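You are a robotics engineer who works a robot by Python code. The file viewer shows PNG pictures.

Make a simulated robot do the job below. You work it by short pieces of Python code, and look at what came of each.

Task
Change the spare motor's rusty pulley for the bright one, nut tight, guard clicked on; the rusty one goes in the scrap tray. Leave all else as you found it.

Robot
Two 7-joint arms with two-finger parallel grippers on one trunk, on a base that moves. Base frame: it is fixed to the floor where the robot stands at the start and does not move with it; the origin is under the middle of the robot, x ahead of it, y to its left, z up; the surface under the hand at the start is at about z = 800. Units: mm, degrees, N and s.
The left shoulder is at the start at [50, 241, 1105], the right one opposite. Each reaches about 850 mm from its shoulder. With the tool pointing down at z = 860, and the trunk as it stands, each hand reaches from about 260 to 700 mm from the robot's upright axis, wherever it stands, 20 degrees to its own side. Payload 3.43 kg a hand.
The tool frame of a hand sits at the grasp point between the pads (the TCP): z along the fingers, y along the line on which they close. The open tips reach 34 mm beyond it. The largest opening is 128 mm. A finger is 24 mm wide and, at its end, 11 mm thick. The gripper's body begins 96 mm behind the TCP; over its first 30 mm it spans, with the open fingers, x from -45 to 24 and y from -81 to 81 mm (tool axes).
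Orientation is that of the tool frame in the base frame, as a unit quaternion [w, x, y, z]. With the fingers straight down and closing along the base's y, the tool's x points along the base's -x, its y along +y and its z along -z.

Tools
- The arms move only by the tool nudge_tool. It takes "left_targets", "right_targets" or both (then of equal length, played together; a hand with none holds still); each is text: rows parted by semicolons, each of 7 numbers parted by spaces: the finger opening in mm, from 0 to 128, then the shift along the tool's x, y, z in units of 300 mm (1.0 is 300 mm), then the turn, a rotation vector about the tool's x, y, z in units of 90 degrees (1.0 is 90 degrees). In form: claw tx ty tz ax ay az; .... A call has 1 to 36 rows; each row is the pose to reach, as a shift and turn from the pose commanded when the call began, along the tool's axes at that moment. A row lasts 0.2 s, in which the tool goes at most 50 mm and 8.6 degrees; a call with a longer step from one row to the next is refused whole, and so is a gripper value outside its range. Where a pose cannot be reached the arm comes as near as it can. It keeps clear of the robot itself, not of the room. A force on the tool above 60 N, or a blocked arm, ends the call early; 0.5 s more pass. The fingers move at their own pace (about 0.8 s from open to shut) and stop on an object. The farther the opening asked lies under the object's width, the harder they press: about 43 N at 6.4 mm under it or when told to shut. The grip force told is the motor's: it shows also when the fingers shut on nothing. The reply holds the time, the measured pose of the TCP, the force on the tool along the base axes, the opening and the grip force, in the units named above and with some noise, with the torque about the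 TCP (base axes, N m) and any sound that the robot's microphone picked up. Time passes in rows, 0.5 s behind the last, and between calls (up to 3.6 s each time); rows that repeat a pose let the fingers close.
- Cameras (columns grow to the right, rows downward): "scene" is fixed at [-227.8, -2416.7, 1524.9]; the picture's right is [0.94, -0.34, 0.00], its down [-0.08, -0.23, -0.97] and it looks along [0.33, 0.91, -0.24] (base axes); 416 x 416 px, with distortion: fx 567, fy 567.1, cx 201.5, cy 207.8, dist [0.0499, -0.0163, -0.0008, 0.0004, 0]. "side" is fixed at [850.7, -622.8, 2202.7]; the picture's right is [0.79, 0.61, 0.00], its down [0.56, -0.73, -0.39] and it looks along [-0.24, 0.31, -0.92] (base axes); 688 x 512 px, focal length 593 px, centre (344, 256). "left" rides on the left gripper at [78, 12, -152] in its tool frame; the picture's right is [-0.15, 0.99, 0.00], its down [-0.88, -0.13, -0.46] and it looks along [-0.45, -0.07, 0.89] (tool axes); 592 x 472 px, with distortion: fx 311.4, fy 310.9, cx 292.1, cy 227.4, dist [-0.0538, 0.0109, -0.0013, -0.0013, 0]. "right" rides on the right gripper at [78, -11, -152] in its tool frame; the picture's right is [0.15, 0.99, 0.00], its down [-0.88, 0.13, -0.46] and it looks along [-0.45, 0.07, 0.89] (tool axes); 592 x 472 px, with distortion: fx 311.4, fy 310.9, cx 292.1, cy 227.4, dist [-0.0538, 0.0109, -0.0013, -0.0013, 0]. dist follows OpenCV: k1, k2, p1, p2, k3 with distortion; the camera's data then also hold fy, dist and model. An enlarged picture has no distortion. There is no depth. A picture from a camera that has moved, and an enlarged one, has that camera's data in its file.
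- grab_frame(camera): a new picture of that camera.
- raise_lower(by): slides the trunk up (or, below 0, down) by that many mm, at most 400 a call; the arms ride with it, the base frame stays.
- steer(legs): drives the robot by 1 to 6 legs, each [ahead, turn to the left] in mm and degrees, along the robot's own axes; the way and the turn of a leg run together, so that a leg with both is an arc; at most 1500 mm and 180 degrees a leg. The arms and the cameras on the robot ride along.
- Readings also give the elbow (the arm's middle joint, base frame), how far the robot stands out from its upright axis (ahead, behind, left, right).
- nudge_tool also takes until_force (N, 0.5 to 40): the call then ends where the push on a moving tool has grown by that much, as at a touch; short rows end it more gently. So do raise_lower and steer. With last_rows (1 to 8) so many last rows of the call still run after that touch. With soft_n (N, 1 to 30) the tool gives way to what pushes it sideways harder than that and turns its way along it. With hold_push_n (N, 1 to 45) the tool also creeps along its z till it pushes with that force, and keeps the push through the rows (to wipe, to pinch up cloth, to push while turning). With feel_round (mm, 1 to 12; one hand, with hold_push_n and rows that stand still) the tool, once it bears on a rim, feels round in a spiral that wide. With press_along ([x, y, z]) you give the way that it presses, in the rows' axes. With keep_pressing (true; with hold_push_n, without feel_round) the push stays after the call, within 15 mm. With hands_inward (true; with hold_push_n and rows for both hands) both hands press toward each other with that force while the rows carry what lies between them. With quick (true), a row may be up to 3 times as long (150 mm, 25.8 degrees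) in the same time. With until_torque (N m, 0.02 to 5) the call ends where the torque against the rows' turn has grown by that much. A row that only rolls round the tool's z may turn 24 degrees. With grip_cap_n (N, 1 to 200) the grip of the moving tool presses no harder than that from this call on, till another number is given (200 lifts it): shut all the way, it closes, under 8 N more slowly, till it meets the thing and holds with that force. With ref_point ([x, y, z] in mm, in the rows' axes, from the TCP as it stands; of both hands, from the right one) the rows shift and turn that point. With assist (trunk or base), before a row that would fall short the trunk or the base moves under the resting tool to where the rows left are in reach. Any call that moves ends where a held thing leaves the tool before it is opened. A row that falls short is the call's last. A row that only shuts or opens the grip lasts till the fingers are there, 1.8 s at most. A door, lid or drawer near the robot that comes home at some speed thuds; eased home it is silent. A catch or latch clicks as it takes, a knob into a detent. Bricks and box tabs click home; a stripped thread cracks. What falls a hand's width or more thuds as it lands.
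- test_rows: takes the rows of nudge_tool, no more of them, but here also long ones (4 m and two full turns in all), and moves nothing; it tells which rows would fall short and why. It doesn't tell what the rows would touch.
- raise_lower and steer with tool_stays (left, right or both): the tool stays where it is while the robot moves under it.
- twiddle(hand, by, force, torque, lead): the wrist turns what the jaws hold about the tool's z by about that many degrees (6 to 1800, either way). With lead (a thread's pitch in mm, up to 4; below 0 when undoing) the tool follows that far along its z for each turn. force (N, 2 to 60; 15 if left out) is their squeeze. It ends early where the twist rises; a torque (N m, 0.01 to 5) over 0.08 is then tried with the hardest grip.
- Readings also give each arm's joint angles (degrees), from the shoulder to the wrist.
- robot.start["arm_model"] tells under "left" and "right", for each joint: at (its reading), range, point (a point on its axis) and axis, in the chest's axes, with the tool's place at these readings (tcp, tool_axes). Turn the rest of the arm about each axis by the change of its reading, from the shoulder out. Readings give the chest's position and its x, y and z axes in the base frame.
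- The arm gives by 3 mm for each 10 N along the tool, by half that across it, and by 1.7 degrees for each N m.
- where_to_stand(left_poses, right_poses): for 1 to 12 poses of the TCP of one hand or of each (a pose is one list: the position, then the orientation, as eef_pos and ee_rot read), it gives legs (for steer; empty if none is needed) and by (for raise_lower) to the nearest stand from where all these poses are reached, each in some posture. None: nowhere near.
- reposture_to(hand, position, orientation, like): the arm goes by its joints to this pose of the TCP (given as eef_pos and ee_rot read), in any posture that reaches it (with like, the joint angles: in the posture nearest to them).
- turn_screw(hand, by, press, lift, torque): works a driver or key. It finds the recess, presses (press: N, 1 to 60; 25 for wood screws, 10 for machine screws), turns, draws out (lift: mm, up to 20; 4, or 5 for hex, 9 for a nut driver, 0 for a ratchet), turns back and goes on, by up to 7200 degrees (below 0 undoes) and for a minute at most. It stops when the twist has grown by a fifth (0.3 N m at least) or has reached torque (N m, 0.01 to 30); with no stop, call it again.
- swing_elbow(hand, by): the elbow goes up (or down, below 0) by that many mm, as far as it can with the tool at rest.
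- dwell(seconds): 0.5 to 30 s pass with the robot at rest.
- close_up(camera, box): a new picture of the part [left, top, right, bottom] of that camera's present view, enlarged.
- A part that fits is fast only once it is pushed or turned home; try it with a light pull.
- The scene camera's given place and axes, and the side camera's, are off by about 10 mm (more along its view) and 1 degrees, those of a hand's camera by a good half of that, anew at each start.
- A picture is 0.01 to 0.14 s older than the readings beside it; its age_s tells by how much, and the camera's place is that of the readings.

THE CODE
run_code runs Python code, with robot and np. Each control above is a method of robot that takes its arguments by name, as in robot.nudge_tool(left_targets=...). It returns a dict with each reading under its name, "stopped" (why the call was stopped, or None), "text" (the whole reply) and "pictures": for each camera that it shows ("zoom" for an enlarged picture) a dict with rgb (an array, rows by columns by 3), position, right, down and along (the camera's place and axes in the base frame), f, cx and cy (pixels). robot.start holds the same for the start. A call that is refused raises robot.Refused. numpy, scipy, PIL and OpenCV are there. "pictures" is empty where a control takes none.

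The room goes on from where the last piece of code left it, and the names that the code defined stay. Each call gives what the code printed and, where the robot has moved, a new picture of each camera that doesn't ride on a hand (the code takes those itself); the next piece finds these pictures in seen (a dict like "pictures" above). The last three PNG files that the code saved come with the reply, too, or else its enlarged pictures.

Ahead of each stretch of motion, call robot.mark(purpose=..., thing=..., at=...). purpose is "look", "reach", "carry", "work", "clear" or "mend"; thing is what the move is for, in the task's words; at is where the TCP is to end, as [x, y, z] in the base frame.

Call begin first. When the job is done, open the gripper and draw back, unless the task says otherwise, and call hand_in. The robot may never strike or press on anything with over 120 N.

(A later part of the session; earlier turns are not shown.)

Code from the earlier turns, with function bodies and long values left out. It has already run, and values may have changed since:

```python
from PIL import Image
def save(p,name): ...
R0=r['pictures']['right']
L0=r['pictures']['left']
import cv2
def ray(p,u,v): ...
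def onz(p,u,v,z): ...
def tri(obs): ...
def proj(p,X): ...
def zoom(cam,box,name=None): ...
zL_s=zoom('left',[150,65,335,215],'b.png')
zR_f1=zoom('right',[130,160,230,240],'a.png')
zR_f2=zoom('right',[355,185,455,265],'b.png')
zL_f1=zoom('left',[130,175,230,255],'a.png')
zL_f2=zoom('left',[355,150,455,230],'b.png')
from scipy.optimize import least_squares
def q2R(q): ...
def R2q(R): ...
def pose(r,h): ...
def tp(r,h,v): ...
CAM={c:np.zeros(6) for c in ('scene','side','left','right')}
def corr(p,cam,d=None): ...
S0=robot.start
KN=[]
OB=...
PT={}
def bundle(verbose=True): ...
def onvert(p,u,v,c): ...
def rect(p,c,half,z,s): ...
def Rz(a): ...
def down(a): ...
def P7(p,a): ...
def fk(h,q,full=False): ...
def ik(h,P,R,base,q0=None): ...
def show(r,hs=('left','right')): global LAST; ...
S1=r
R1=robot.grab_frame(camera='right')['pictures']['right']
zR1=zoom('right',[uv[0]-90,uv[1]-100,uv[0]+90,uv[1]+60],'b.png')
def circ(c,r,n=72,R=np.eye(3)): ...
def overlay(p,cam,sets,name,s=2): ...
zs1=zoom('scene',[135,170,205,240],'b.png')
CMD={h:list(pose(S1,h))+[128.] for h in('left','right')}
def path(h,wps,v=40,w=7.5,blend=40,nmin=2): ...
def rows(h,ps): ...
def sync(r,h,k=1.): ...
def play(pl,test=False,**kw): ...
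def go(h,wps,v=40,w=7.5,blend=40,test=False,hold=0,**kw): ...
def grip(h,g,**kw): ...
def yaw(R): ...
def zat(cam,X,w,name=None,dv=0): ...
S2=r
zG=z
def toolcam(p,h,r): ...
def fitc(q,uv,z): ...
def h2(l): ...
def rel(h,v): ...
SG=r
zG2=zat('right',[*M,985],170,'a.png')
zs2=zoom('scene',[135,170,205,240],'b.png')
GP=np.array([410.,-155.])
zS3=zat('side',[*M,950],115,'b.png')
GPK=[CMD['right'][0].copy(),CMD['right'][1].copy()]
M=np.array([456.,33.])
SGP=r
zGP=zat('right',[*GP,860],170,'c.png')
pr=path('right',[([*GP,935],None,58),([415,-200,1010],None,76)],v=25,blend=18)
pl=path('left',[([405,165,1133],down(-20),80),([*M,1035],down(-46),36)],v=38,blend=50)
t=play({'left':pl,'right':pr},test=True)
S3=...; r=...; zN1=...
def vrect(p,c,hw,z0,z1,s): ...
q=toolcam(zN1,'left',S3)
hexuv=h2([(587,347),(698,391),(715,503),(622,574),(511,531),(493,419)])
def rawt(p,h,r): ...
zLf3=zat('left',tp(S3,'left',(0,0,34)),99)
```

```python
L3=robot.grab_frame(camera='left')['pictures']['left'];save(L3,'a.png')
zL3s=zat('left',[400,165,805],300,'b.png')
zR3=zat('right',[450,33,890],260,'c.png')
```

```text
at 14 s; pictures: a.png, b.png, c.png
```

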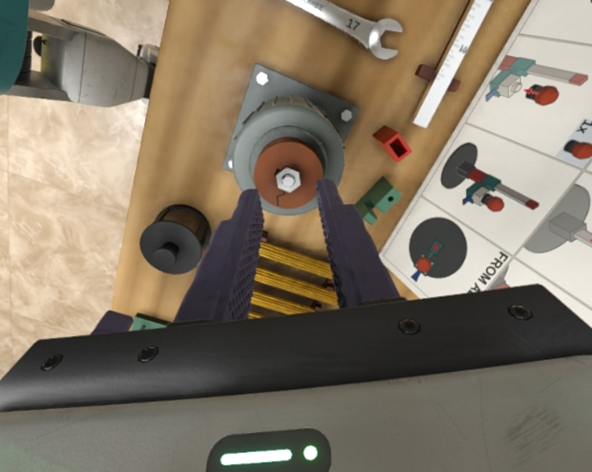

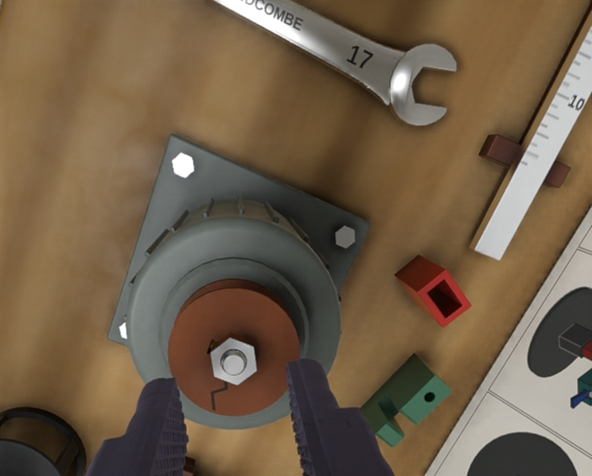

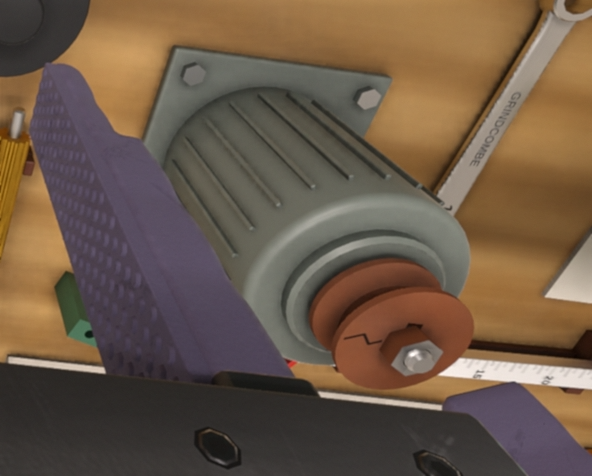

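```python
def orth(A):
    U,_,V=np.linalg.svd(A);return U@V
MNT={'right':(np.array([78,-11.4,-152.]),orth(np.array([[.1462,.989,0],[-.8806,.1303,-.456],[-.451,.0667,.89]]).T)),
     'left':(np.array([78,11.6,-152.]),orth(np.array([[-.1462,.989,0],[-.8806,-.1303,-.456],[-.451,-.0667,.89]]).T))}
def tcam(p,h,d=None):
    q=dict(p);q['position']=MNT[h][0];q['right'],q['down'],q['along']=MNT[h][1].T
    return corr(q,h,d)
def wcam(p,h,P,R,d=None):
    q=tcam(p,h,d);q['position']=P+R@q['position']
    for k in('right','down','along'): q[k]=R@q[k]
    return q
def picpose(p,h):
    R=orth(np.stack([p['right'],p['down'],p['along']],1))@MNT[h][1].T
    return np.array(p['position'])-R@MNT[h][0],R
def bestpose(p,h,r):
    P1,R1_=picpose(p,h);P2,R2_=pose(r,h);return (P1+P2)/2,orth(R1_+R2_)
zR3n=zat('right',[*M,955],99);overlay(zR3n,'right',[],'a.png')
for n,u,v in [('B',182.5,165.5),('D',345,237),('red',444.5,298),('jaw1',447,110),('jaw2',457,70)]: OB[n].append((zL3s,'left',u,v))
for n,u,v in [('A',194,75),('B',368,99)]: OB[n].append((zR3,'right',u,v))
OB['nut']=[(zN1,'left',*np.mean(hexuv,0)),(zS3,'side',346.5,234),(zR3,'right',416.5,357.5)]
OB['crack']=[(zN1,'left',254.3,345.5),(zS3,'side',325,294.5),(zR3,'right',344.5,339.5)]
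OB['ring'][3]=(zS3,'side',190.5,80.5)
key=lambda p:tuple(np.round(p['position'],1))
ST={}
def station(p,h,r): ST[key(p)]=(h,*bestpose(p,h,r))
for a in [(R0,'right',S0),(L0,'left',S0),(R1,'right',S1),(zN1,'left',S3),(zR3,'right',S3)]: station(*a)
FT=[(zR_f1,'right',1,-1,128,362,119),(zR_f1,'right',-1,-1,128,364,318),(zR_f2,'right',1,1,128,226,133),(zR_f2,'right',-1,1,128,170,314),
 (zL_f1,'left',1,-1,128,344,141),(zL_f1,'left',-1,-1,128,401,323),(zL_f2,'left',1,1,128,201,128),(zL_f2,'left',-1,1,128,200,325),
 (zG,'right',1,-1,52,159.3,146.7),(zG,'right',1,1,52,450.7,187.7),(zLf3,'left',1,-1,35.8,123,160.5),(zLf3,'left',1,1,35.8,475,112)]
def bundle2(verbose=True):
    cams=list(CAM);names=list(OB);sk=list(ST);ns=len(sk);o1=24+3;o2=o1+6*ns
    x0=np.concatenate([CAM[c] for c in cams]+[np.zeros(3+6*ns)]+[tri([(corr(p,c),u,v) for p,c,u,v in OB[n]])[0] for n in names])
    def cam(x,pic,c):
        d=x[6*cams.index(c):][:6]
        if c in('scene','side'): return corr(pic,c,d)
        i=sk.index(key(pic));e=x[o1+6*i:][:6];_,P,R=ST[key(pic)]
        return wcam(pic,c,P+e[:3],R@cv2.Rodrigues(np.radians(e[3:]))[0],d)
    def er(q,X,u,v): return (proj(q,X)[0]-[u,v])/q['f']*((X-q['position'])@q['along'])
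    def res(x):
        out=[x[6*i:6*i+6]/(np.array([10,10,20,1,1,1.])*(1 if c in('scene','side') else .4)) for i,c in enumerate(cams)]
        a=x[24:27];out.append((a-[0.2,.5,0])/.4);out.append(x[o1:o2]/np.tile([.6,.6,.6,.06,.06,.06],ns))
        for pic,c,sx,sy,w,u,v in FT: out.append(er(tcam(pic,c,x[6*cams.index(c):][:6]),np.array([sx*(12-a[0]),sy*(w/2+a[1]),34+a[2]]),u,v)/(.2 if sx>0 else .5))
        for pic,c,X,u,v,s in KN[8:]: out.append(er(cam(x,pic,c),X,u,v)/s)
        for j,n in enumerate(names):
            for pic,c,u,v in OB[n]: out.append(er(cam(x,pic,c),x[o2+3*j:][:3],u,v)/.4)
        return np.concatenate(out)
    s=least_squares(res,x0,loss='soft_l1',max_nfev=25);sd=np.sqrt(np.diag(np.linalg.inv(s.jac.T@s.jac)))
    for i,c in enumerate(cams): CAM[c]=s.x[6*i:6*i+6];print(c,CAM[c],sd[6*i:6*i+6])
    print(s.x[24:27]);
    for i,k in enumerate(sk): print(ST[k][0],ST[k][1]+s.x[o1+6*i:][:3],s.x[o1+6*i:][:6])
    for j,n in enumerate(names):
        PT[n]=s.x[o2+3*j:][:3]
        if verbose: print(n,PT[n],sd[o2+3*j:][:3],tri([(cam(s.x,p,c),u,v) for p,c,u,v in OB[n]])[1])
bundle2()
q=tcam(zN1,'left')
for zz in (68,70,72):
    X=np.array([onz(q,u,v,zz) for u,v in hexuv]);c=X.mean(0);print(zz,c,np.linalg.norm(X-c,axis=1).mean())
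print(CMD['left'][0])
```

```text
scene [-1.    4.77 29.53  0.77 -0.65  0.13] [4.98 6.45 7.77 0.15 0.12 0.18]
side [-5.94  0.86  7.05 -0.19 -0.65  0.16] [4.11 4.22 4.24 0.18 0.17 0.12]
left [-0.43  2.65 -0.53  0.1   0.6  -0.09] [0.65 0.65 0.72 0.17 0.17 0.09]
right [ 1.85 -0.98  0.63  0.7  -0.49  0.21] [0.59 0.71 0.69 0.19 0.16 0.09]
[0.37 0.85 0.01]
right [ 421.13 -130.1  1056.49] [ 0.04 -0.43  0.72  0.03 -0.02 -0.01]
left [ 371.75  236.89 1133.83] [ 0.07 -0.13 -0.02  0.   -0.    0.  ]
right [ 489.89  -18.13 1056.33] [-0.44  0.65 -0.52 -0.03  0.04  0.02]
left [ 456.87   33.12 1036.68] [ 0.09  0.12  0.01 -0.01  0.    0.  ]
right [ 414.96 -198.9  1010.35] [ 0.43 -0.12 -0.06 -0.   -0.01  0.02]
A [417.43 -29.17 813.04] [0.74 0.62 1.1 ] [0.17 0.1  0.2  0.19 0.15 0.11]
B [392.53  71.54 812.78] [0.75 0.64 1.11] [0.18 0.32 0.19 0.06 0.3  0.15]
C [518.06  -4.05 813.61] [0.86 0.71 1.12] [0.21 0.11 0.05 0.12]
D [493.49  96.54 813.21] [0.87 0.73 1.26] [0.14 0.06 0.2 ]
knob [ 454.98   33.73 1000.02] [0.54 0.64 0.82] [0.64 0.23 0.72 0.21]
ring [300.75 139.31 810.76] [0.77 0.71 1.24] [0.05 0.22 0.21 0.18]
pul [ 683.17 -312.97  821.24] [1.26 1.26 1.4 ] [0.43 0.62 0.53 0.14]
gh1 [ 623.04 -251.46  846.59] [1.03 1.02 1.2 ] [0.26 0.52 0.9  0.26]
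gh2 [ 690.58 -246.57  846.85] [1.18 1.08 1.35] [0.03 0.05 0.03]
w1 [ 517.45 -367.82  811.96] [1.   1.31 1.25] [0.08 0.23 0.2 ]
w2 [ 541.53 -464.56  812.19] [1.12 1.61 1.4 ] [0.34 0.18 0.3 ]
bar [ 738.57 -361.51  808.22] [1.4  1.44 1.53] [0.22 0.12 0.16 0.15]
red [550.65 104.34 855.57] [0.88 0.73 1.15] [0.39 1.04 0.54 0.49 0.29]
jaw1 [496.99 181.8  807.8 ] [0.92 0.85 1.34] [0.07 0.22 0.25 0.2 ]
jaw2 [487.01 198.47 808.81] [0.93 0.89 1.39] [0.38 0.34 0.34 0.41]
nut [455.16  34.11 964.42] [0.52 0.54 0.82] [0.17 0.18 0.09]
crack [462.45   9.78 957.26] [0.52 0.53 0.81] [0.1  0.13 0.11]
68 [ 3.15 -0.3  68.  ] 9.762957163225307
70 [ 2.49 -0.4  70.  ] 9.851038683510172
72 [ 1.83 -0.5  72.  ] 9.939120203795033
[ 456.07   32.72 1035.18]
at 14 s; pictures: a.png
```

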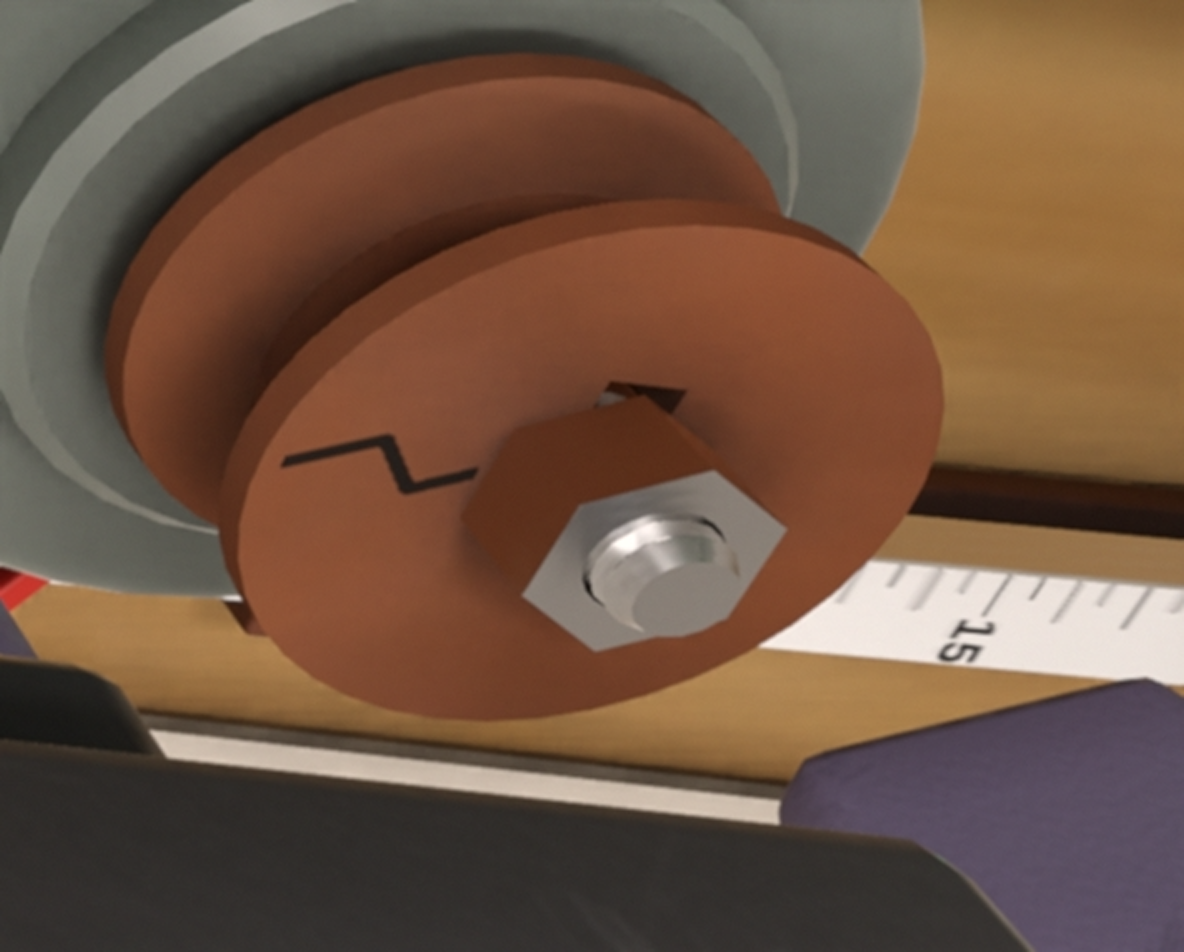

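```python
M=np.array([455.2,33.9])
p=rel('left',(2.0,-0.5,44.0))
robot.mark(purpose='reach',thing='nut',at=p.tolist())
r=go('left',[(p,down(-46),27)],v=16);S4=r
zN2=zat('left',[*M,962],99);overlay(zN2,'left',[],'a.png')
zR4=zat('right',[*M,960],110,'b.png')
```

```text
t: 16.0
left_eef_pos: [454.0, 32.8, 990.9]
left_ee_rot: [0.001, 0.39, 0.921, 0.001]
left_force: [0.4, 0.5, 0.5]
left_wrist_torque: [0.03, -0.03, 0.0]
left_gripper_width: 25.7
left_gripper_force: 0.0
left_joint angles: [112.5, 0.3, -93.6, 82.7, 112.7, -89.6, 21.5]
left_elbow: [321.5, 302.8, 1220.4]
left joints allow a turn about the tool's z of: [190.0, -180.0]
trunk travel left (down, up): [-276.0, 125.0]
robot x, y, heading: [47.7, 0.8, 13.9]
chest position: [50.4, 6.5, 1103.4]
at 16 s; pictures: scene, side, a.png, b.png
```

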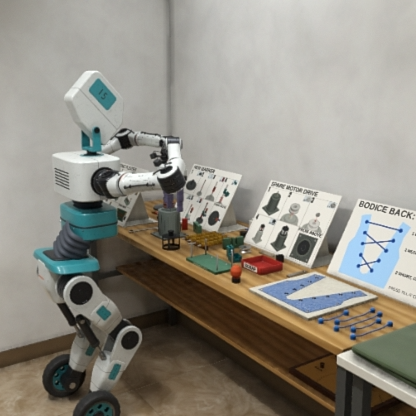

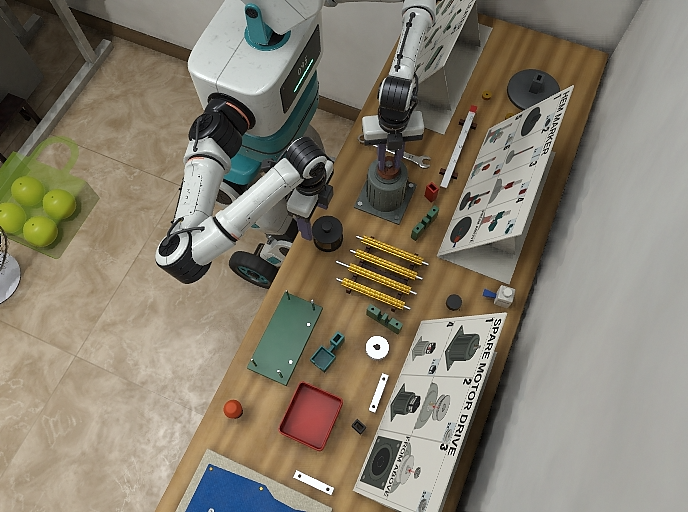

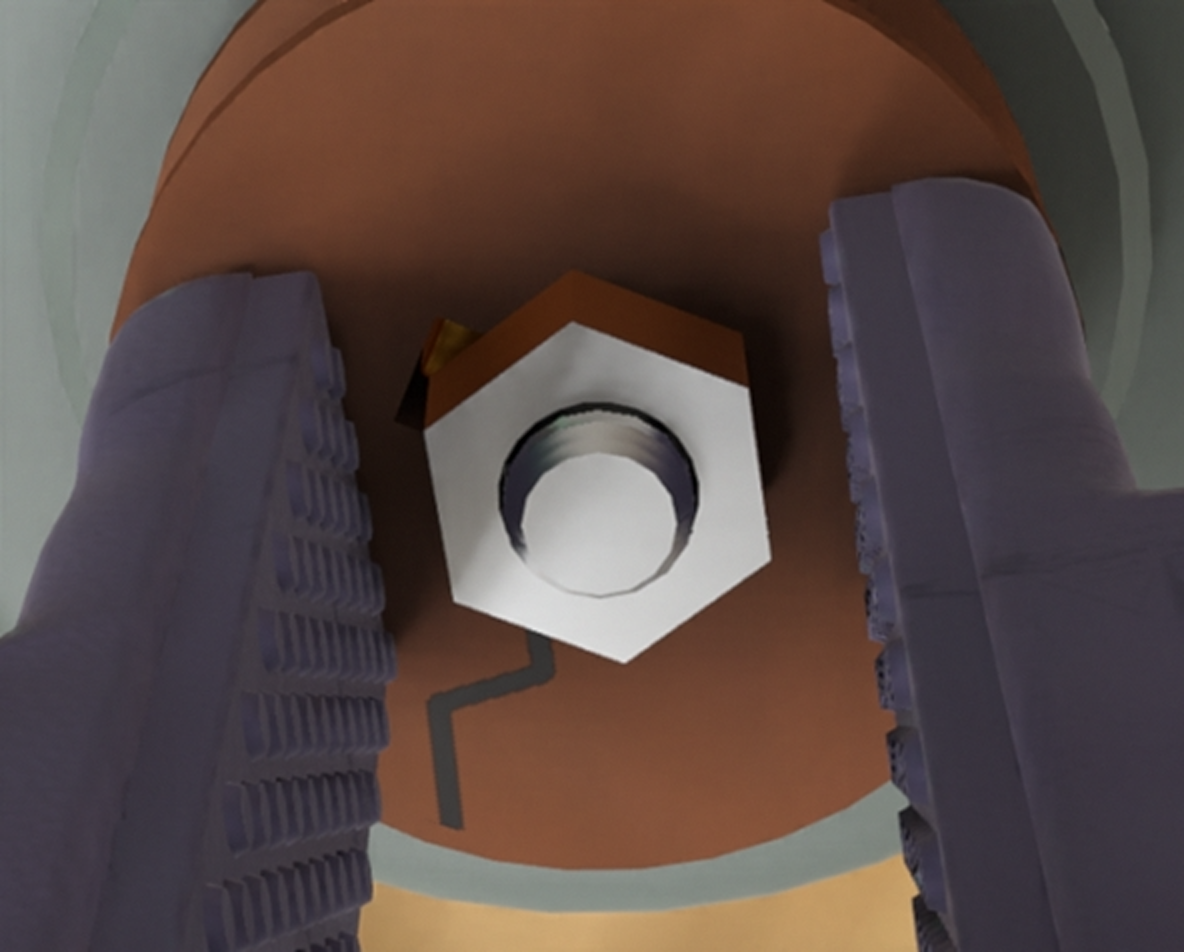

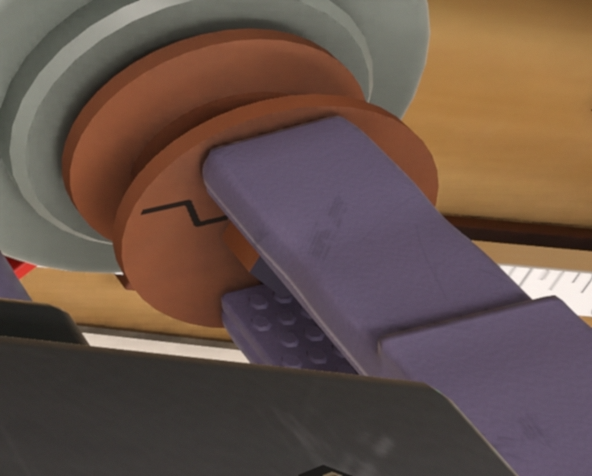

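```python
def hexfit(p,h,uv2,zs):
    q=tcam(p,h)
    for zz in zs:
        X=np.array([onz(q,u,v,zz) for u,v in h2(uv2)]);c=X.mean(0);print(zz,c,np.linalg.norm(X-c,axis=1).mean().round(3),np.degrees(np.arctan2((X-c)[:,1],(X-c)[:,0])))
hexfit(zN2,'left',[(573,322),(748,388),(771,560),(625,664),(454,601),(425,431)],(25,26,27,28))
print([onz(tcam(zN2,'left'),u,v,34) for u,v in h2([(316,272),(831,203)])])
```

```text
25 [ 0.53 -0.13 25.  ] 9.756 [   0.37   59.96  120.21 -179.71 -119.71  -59.61]
26 [ 0.1 -0.2 26. ] 9.811 [   0.37   59.96  120.21 -179.71 -119.71  -59.61]
27 [-0.32 -0.26 27.  ] 9.866 [   0.37   59.96  120.21 -179.71 -119.71  -59.61]
28 [-0.74 -0.32 28.  ] 9.92 [   0.37   59.96  120.21 -179.71 -119.71  -59.61]
[array([ 11.7 , -13.74,  34.  ]), array([11.59, 13.84, 34.  ])]
at 16 s; pictures: none, as the robot has not moved
```

```python
NG=[rel('left',(0,-.2,-.2)),CMD['left'][1].copy()];print(NG[0],yaw(NG[1]))
robot.mark(purpose='work',thing='nut',at=NG[0].tolist())
r=play({'left':[(NG[0],NG[1],0)]*2})
r=play({'left':[(CMD['left'][0],Rz(a)@CMD['left'][1],0) for a in (2,4,6,8)]},until_torque=1.2)
def nutpic(name='a.png'):
    z=zoom('left',[243,176,342,255]);overlay(z,'left',[],name);return z
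zN3=nutpic()
```

```text
[454.07  33.34 991.28] -45.96524437337682
t: 16.8
left_eef_pos: [453.9, 32.6, 991.0]
left_ee_rot: [0.001, 0.39, 0.921, 0.001]
left_force: [-1.5, 0.3, 0.6]
left_wrist_torque: [-0.01, 0.0, -0.01]
left_gripper_width: 16.2
left_gripper_force: 42.8
left_joint angles: [112.5, 0.3, -93.6, 82.6, 112.7, -89.6, 21.5]
left_elbow: [321.5, 302.8, 1220.4]
left joints allow a turn about the tool's z of: [190.0, -180.0]
trunk travel left (down, up): [-276.0, 125.0]
robot x, y, heading: [47.7, 0.8, 13.9]
chest position: [50.3, 6.4, 1103.4]
t: 18.3
left_eef_pos: [453.6, 32.8, 991.0]
left_ee_rot: [0.002, 0.335, 0.942, 0.001]
left_force: [0.4, -0.2, -0.2]
left_wrist_torque: [-0.04, 0.0, -0.57]
left_gripper_width: 16.6
left_gripper_force: 43.2
left_joint angles: [113.7, 0.4, -95.0, 82.9, 114.0, -88.3, 28.0]
left_elbow: [320.2, 302.8, 1227.0]
left joints allow a turn about the tool's z of: [200.0, -170.0]
trunk travel left (down, up): [-276.0, 125.0]
robot x, y, heading: [47.7, 0.8, 13.9]
chest position: [50.4, 6.5, 1103.7]
at 18 s; pictures: scene, side, a.png
```

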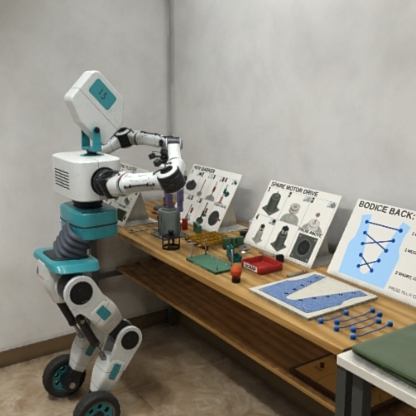

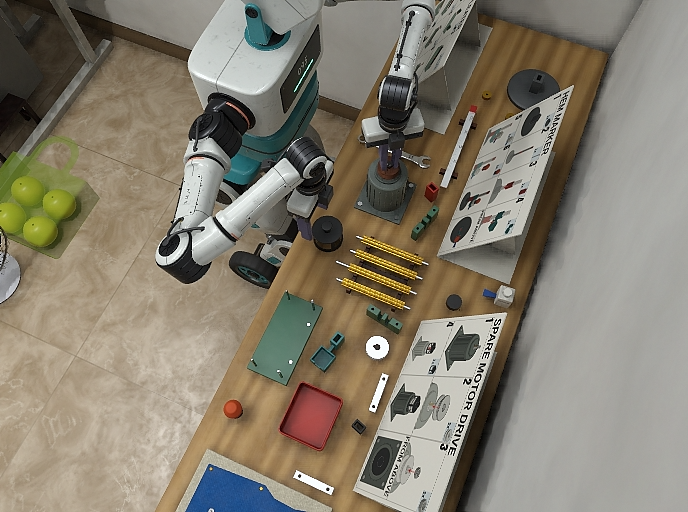

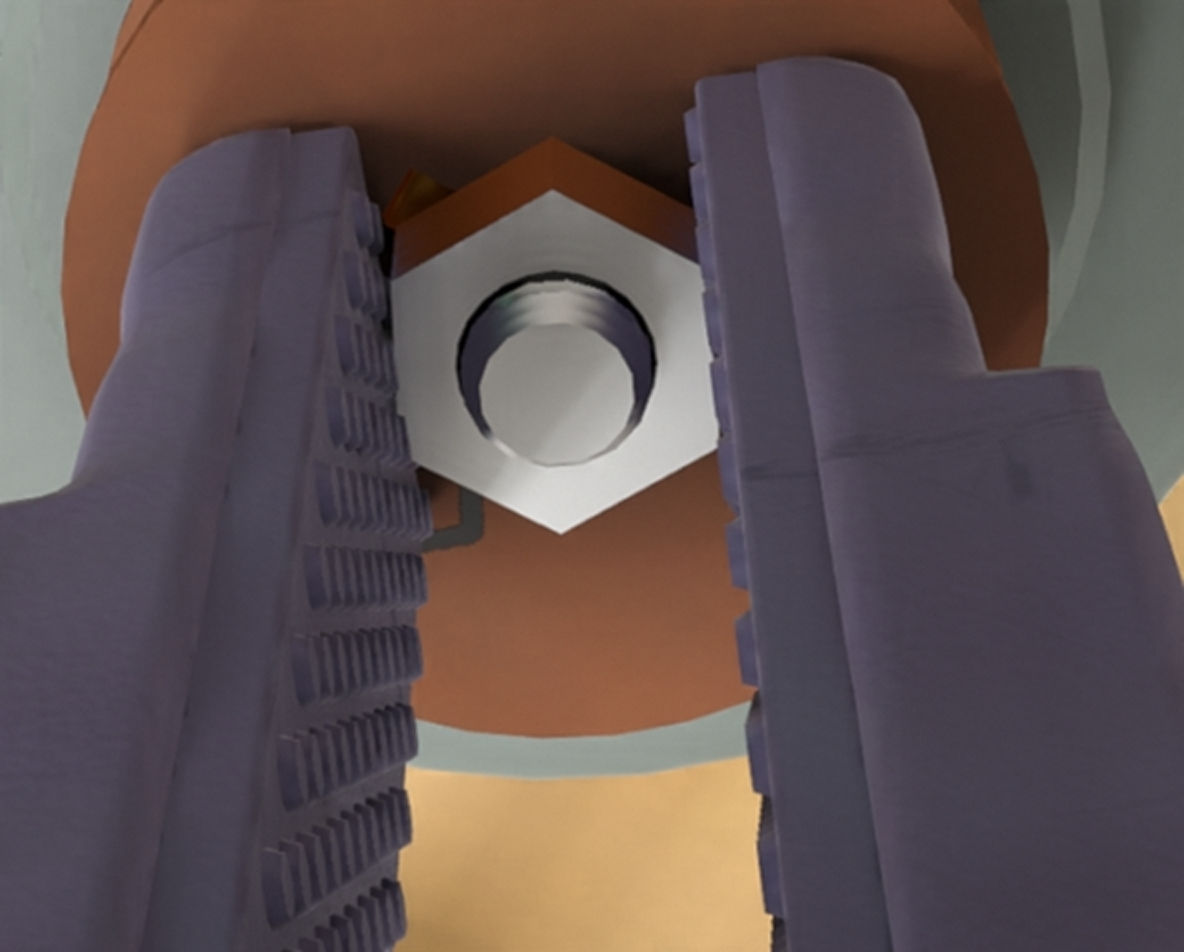

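```python
r=play({'left':[(CMD['left'][0],Rz(a)@CMD['left'][1],0) for a in (2.5,5,7.5,10)]},until_torque=1.0)
zN3=nutpic();print(yaw(pose(r,'left')[1]))
```

```text
t: 19.3
left_eef_pos: [454.1, 32.4, 991.0]
left_ee_rot: [0.0, 0.249, 0.969, 0.0]
left_force: [-0.2, 0.8, -0.6]
left_wrist_torque: [0.0, -0.01, -0.41]
left_gripper_width: 17.6
left_gripper_force: 43.2
left_joint angles: [114.3, 0.1, -95.7, 82.6, 114.7, -87.9, 37.9]
left_elbow: [319.4, 302.4, 1229.3]
left joints allow a turn about the tool's z of: [210.0, -160.0]
trunk travel left (down, up): [-276.0, 125.0]
robot x, y, heading: [47.7, 0.8, 13.9]
chest position: [50.4, 6.5, 1103.7]
-28.822530065514126
at 19 s; pictures: scene, side, a.png
```

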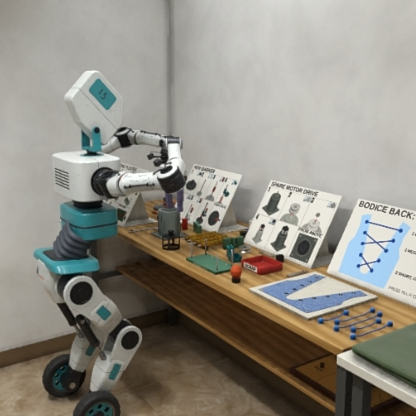

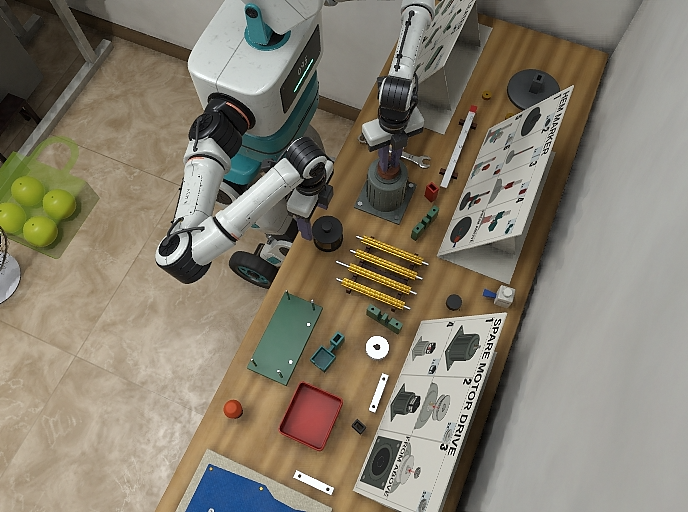

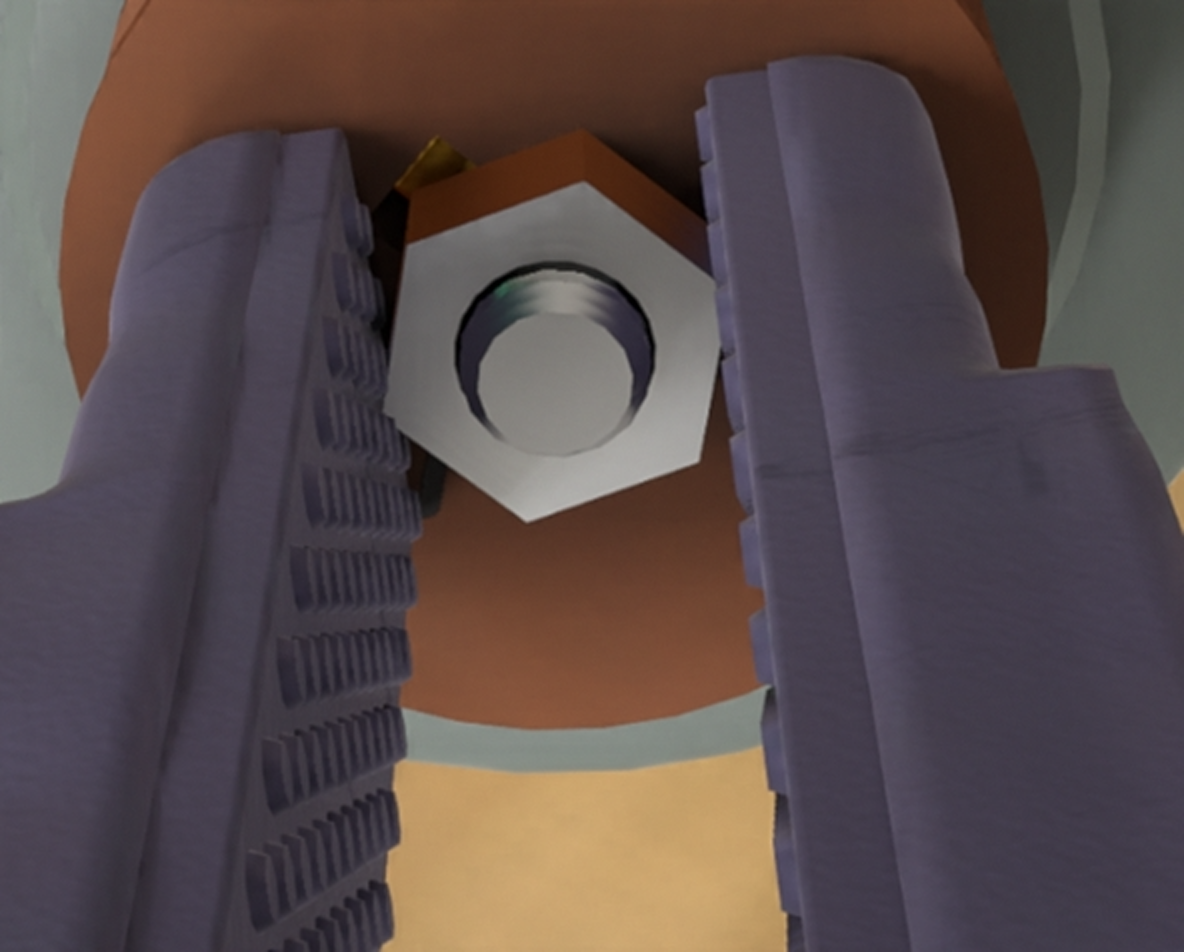

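```python
def stcam(p): 
    h,P,R=ST[key(p)];return wcam(p,h,P,R)
def rect2(p,o,ex,ey,xr,yr,s):
    jj,ii=np.meshgrid(np.arange(int((xr[1]-xr[0])*s)),np.arange(int((yr[1]-yr[0])*s)))
    X=np.array(o,float)+(xr[0]+jj/s)[...,None]*np.array(ex)+(yr[1]-ii/s)[...,None]*np.array(ey)
    uv=proj(p,X.reshape(-1,3)).reshape(*ii.shape,2).astype('float32')
    return cv2.remap(np.ascontiguousarray(p['rgb']),uv[...,0],uv[...,1],cv2.INTER_CUBIC)
def U(a): return np.array([np.cos(np.radians(a)),np.sin(np.radians(a)),0])
o=[300.75,139.3,808]
ims=[rect2(q,o,U(14),U(104),(-20,220),(-25,25),5) for q in (corr(zS3,'side'),stcam(zL_s),stcam(zL3s))]
for im in ims: im[125,::10]=(0,255,0)
Image.fromarray(np.vstack(ims)).save('a.png')
o2=np.array(o)+186*U(14)
ims=[rect2(q,o2,U(29),U(119),(-25,25),(-25,25),10) for q in (corr(zS3,'side'),stcam(zL_s),stcam(zR1))]
for im in ims: im[250,::10]=(0,255,0);im[::10,250]=(0,255,0)
Image.fromarray(np.hstack(ims)).save('b.png')
```

```text
at 19 s; pictures: a.png, b.png
```

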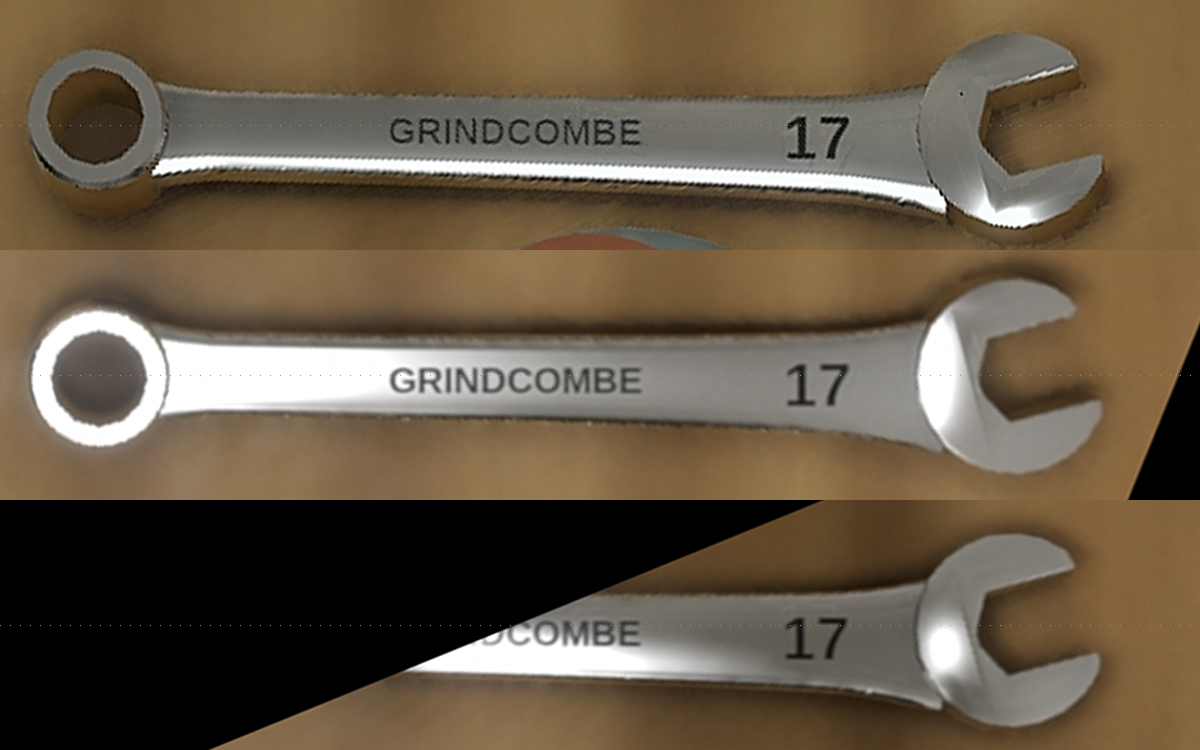

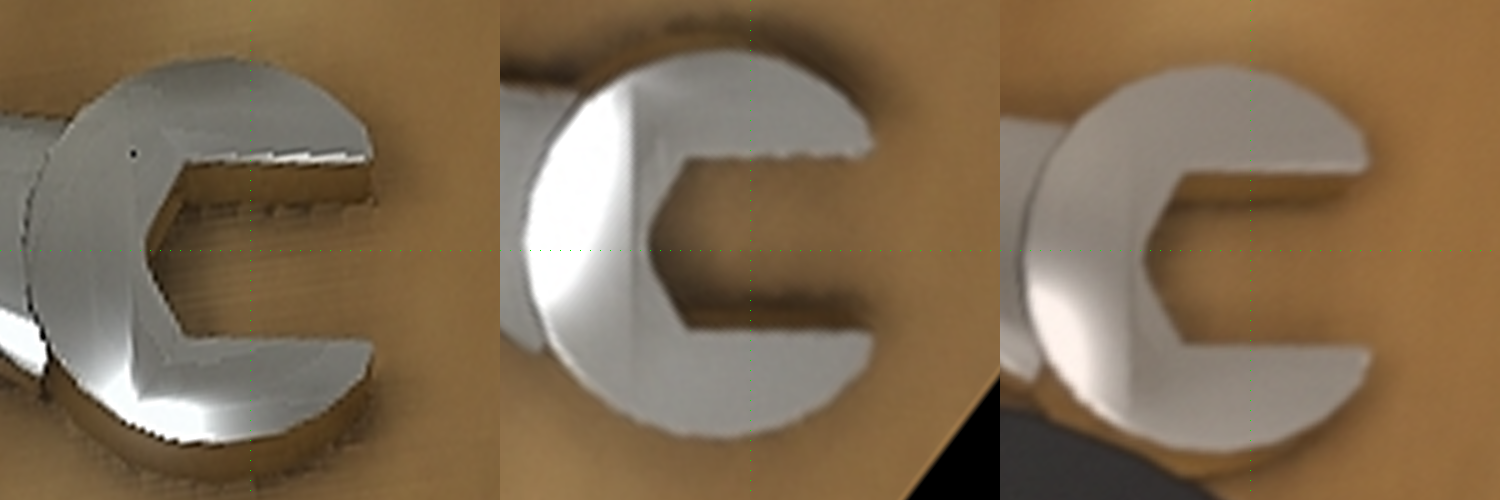

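```python
SP=np.array([300.75,139.3,0])+70*U(14)-0.7*U(104);SP=SP[:2];print(SP)
sync(LAST,'left',.5)
robot.mark(purpose='reach',thing='spanner',at=[*SP,836])
p0,R0_=CMD['left'][:2]
CMD['left'][2]=30
pl=[(p0,R0_,30)]+path('left',[(p0+[0,0,32],None,32),([400,112,1020],down(0),38),([*SP,960],down(13.8),40),([*SP,880],None,40)],v=36,blend=20)
t=play({'left':pl},test=True)
if 'every row' in t['text']:
    r=play({'left':pl});S5=r
    L5=robot.grab_frame(camera='left')['pictures']['left']
    zL5=zat('left',[*SP,806],420)
    q=tcam(zL5,'left');dz=CMD['left'][0][2]-806.5
    im=rect2(q,(0,0,dz),(-1,0,0),(0,1,0),(-90,135),(-30,30),5);im[150,::10]=(0,255,0);im[::10,450]=(0,255,0);Image.fromarray(im).save('a.png');save(L5,'b.png')
```

```text
[368.84 155.56]
13 rows: every row is in reach
t: 22.9
left_eef_pos: [368.4, 156.7, 881.9]
left_ee_rot: [-0.001, -0.129, 0.992, 0.0]
left_force: [0.4, -0.5, 0.7]
left_wrist_torque: [0.01, -0.01, 0.02]
left_gripper_width: 40.9
left_gripper_force: 0.0
left_joint angles: [113.6, 24.1, -111.6, 119.2, 104.1, -70.1, 89.1]
left_elbow: [275.8, 424.3, 1214.7]
left joints allow a turn about the tool's z of: [260.0, -120.0]
trunk travel left (down, up): [-276.0, 125.0]
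robot x, y, heading: [47.7, 0.8, 13.9]
chest position: [50.4, 6.5, 1104.1]
at 23 s; pictures: scene, side, a.png, b.png
```

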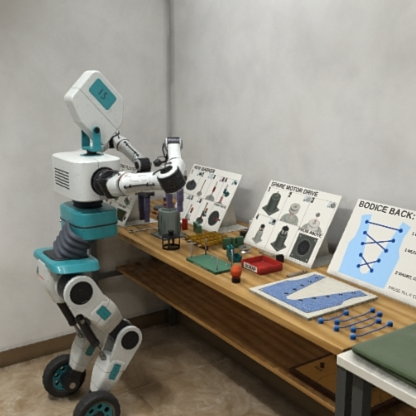

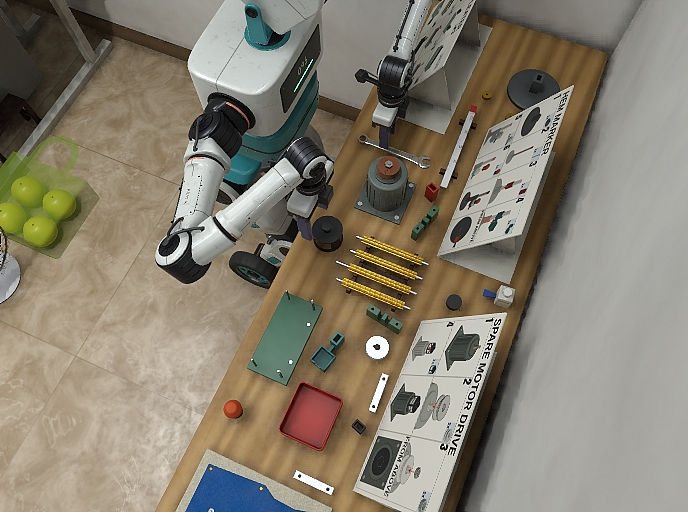

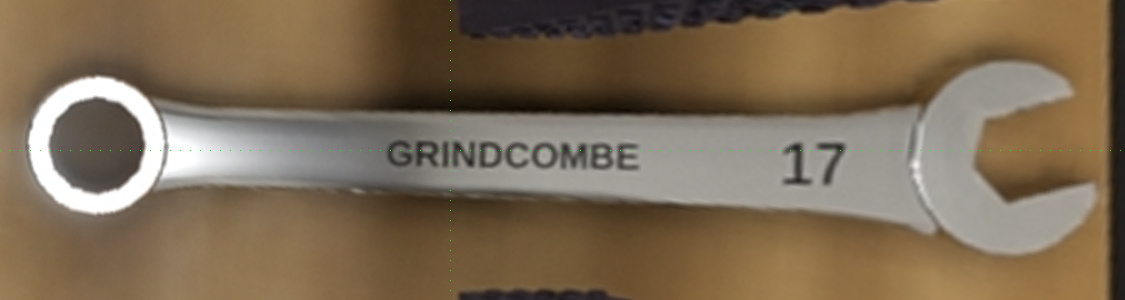

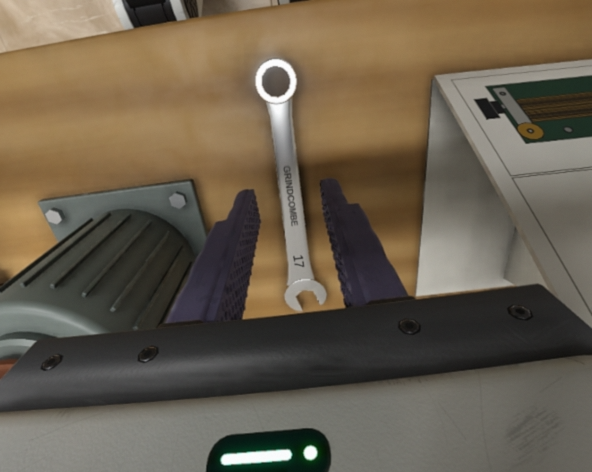

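```python
P,R=bestpose(L5,'left',S5);print(P,CMD['left'][0],yaw(R),yaw(CMD['left'][1]))
CMD['left'][0],CMD['left'][1]=P,R
p=rel('left',(0,-.3,0));p[2]=839
r=go('left',[(p,down(13.8),30)],v=18)
r=go('left',[(p-[0,0,9],None,None)],v=2,until_force=3)
z=zat('left',[*SP,806],200,'a.png')
z=zat('scene',[*SP,820],70,'b.png')
```

```text
[368.58 156.9  881.59] [368.69 155.96 880.66] 14.727817216472843 14.156427004953787
t: 24.2
left_eef_pos: [368.9, 155.1, 838.4]
left_ee_rot: [-0.001, -0.119, 0.993, 0.0]
left_force: [-0.7, -0.1, 0.0]
left_wrist_torque: [0.04, 0.0, 0.01]
left_gripper_width: 30.9
left_gripper_force: 0.0
left_joint angles: [109.4, 22.1, -116.0, 118.8, 98.0, -65.8, 90.4]
left_elbow: [284.7, 417.7, 1196.7]
left joints allow a turn about the tool's z of: [260.0, -80.0]
trunk travel left (down, up): [-276.0, 125.0]
robot x, y, heading: [47.7, 0.8, 13.9]
chest position: [49.8, 5.8, 1105.1]
t: 25.8
left_eef_pos: [369.3, 156.6, 833.7]
left_ee_rot: [-0.001, -0.119, 0.993, 0.0]
left_force: [-0.1, -0.3, 0.7]
left_wrist_torque: [0.02, -0.02, 0.02]
left_gripper_width: 30.9
left_gripper_force: 0.1
left_joint angles: [108.9, 22.2, -116.3, 118.8, 97.3, -65.5, 90.4]
left_elbow: [288.5, 418.0, 1192.2]
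left joints allow a turn about the tool's z of: [260.0, -80.0]
trunk travel left (down, up): [-277.0, 124.0]
robot x, y, heading: [47.7, 0.8, 13.9]
chest position: [49.7, 5.8, 1105.0]
stopped in row 6 (left hand): the force on the tool changed by as much as was asked; the commanded pose now lies on the row's line, as far along as the tool got
at 26 s; pictures: scene, side, a.png, b.png
```

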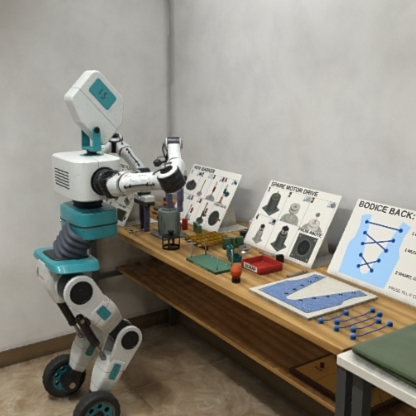

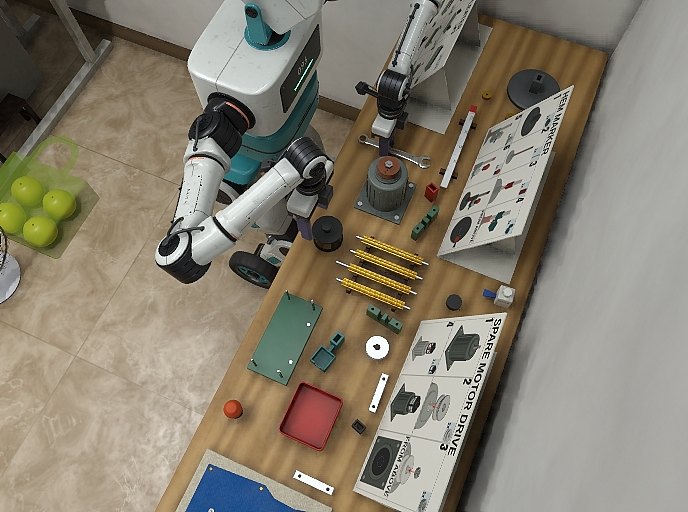

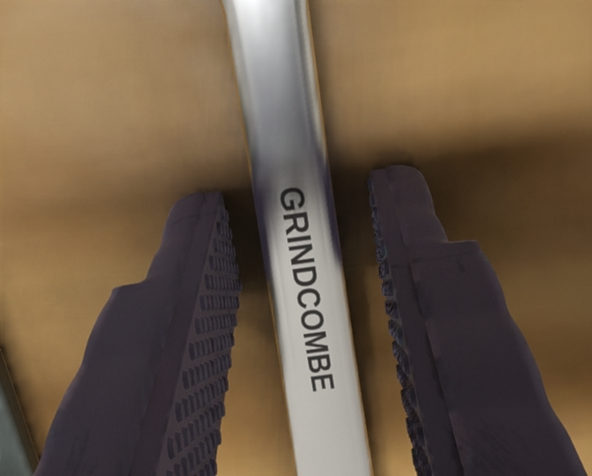

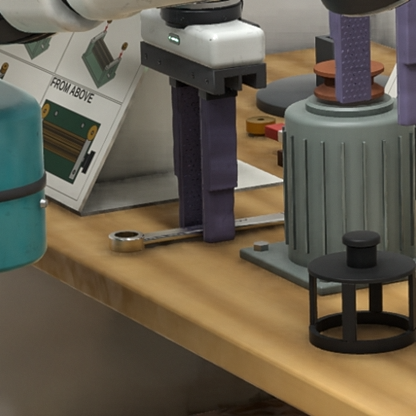

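```python
SPK=[CMD['left'][0]+[0,0,.4],down(13.8)];print(SPK[0])
r=play({'left':[(SPK[0],SPK[1],0)]*2});S6=r
zSp0=zoom('left',[150,0,450,240]);zSp0b=zoom('left',[220,170,390,305])
JT=np.array([-115.3,0.9,34.4])
def jawpose(c,z,a): 
    R=down(a);return np.array([c[0],c[1],z])-R@JT,R
Pe,Re=jawpose(M-28*U(-46)[:2],961,-60.8);print(Pe)
wp=[([*SPK[0][:2],880],None,None),([372,158,985],down(-8),None),([Pe[0]-3,Pe[1]+4,1008],down(-45),None),(Pe,Re,None)]
t=go('left',wp,v=30,w=6.5,blend=25,test=True)
if 'every row' in t['text'] and 12<r['left_gripper_width']<18:
    robot.mark(purpose='carry',thing='spanner',at=Pe.tolist())
    r=go('left',wp,v=30,w=6.5,blend=25);S7=r
    zS7=zat('side',[*M,965],115,'a.png')
    zR7=zat('right',[445,45,965],130,'b.png')
    zSp1=zoom('left',[150,0,450,240]);zSp1b=zoom('left',[220,170,390,305])
    Image.fromarray(np.vstack([np.hstack([zSp0['rgb'],zSp1['rgb']]),np.hstack([zSp0b['rgb'],zSp1b['rgb']])])).save('c.png')
```

```text
[369.3 156.6 834.1]
t: 26.6
left_eef_pos: [369.1, 156.1, 833.7]
left_ee_rot: [-0.001, -0.118, 0.993, -0.001]
left_force: [-0.3, -0.7, 0.7]
left_wrist_torque: [-0.02, 0.02, -0.04]
left_gripper_width: 16.6
left_gripper_force: 42.8
left_joint angles: [108.9, 22.2, -116.2, 118.8, 97.3, -65.5, 90.5]
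left_elbow: [288.5, 417.5, 1191.0]
left joints allow a turn about the tool's z of: [260.0, -80.0]
trunk travel left (down, up): [-277.0, 124.0]
robot x, y, heading: [47.7, 0.8, 13.9]
chest position: [49.7, 5.7, 1105.1]
[378.71 154.25 995.4 ]
16 rows: every row is in reach
t: 30.3
left_eef_pos: [376.9, 154.0, 996.7]
left_ee_rot: [0.002, 0.506, 0.863, 0.001]
left_force: [-0.6, 0.6, -0.7]
left_wrist_torque: [0.09, 0.02, 0.01]
left_gripper_width: 16.3
left_gripper_force: 42.8
left_joint angles: [115.3, 26.4, -92.7, 112.2, 114.0, -89.4, 10.4]
left_elbow: [264.6, 429.6, 1229.9]
left joints allow a turn about the tool's z of: [190.0, -200.0]
trunk travel left (down, up): [-277.0, 124.0]
robot x, y, heading: [47.7, 0.8, 13.9]
chest position: [50.0, 5.7, 1105.0]
at 30 s; pictures: scene, side, a.png, b.png, c.png
```

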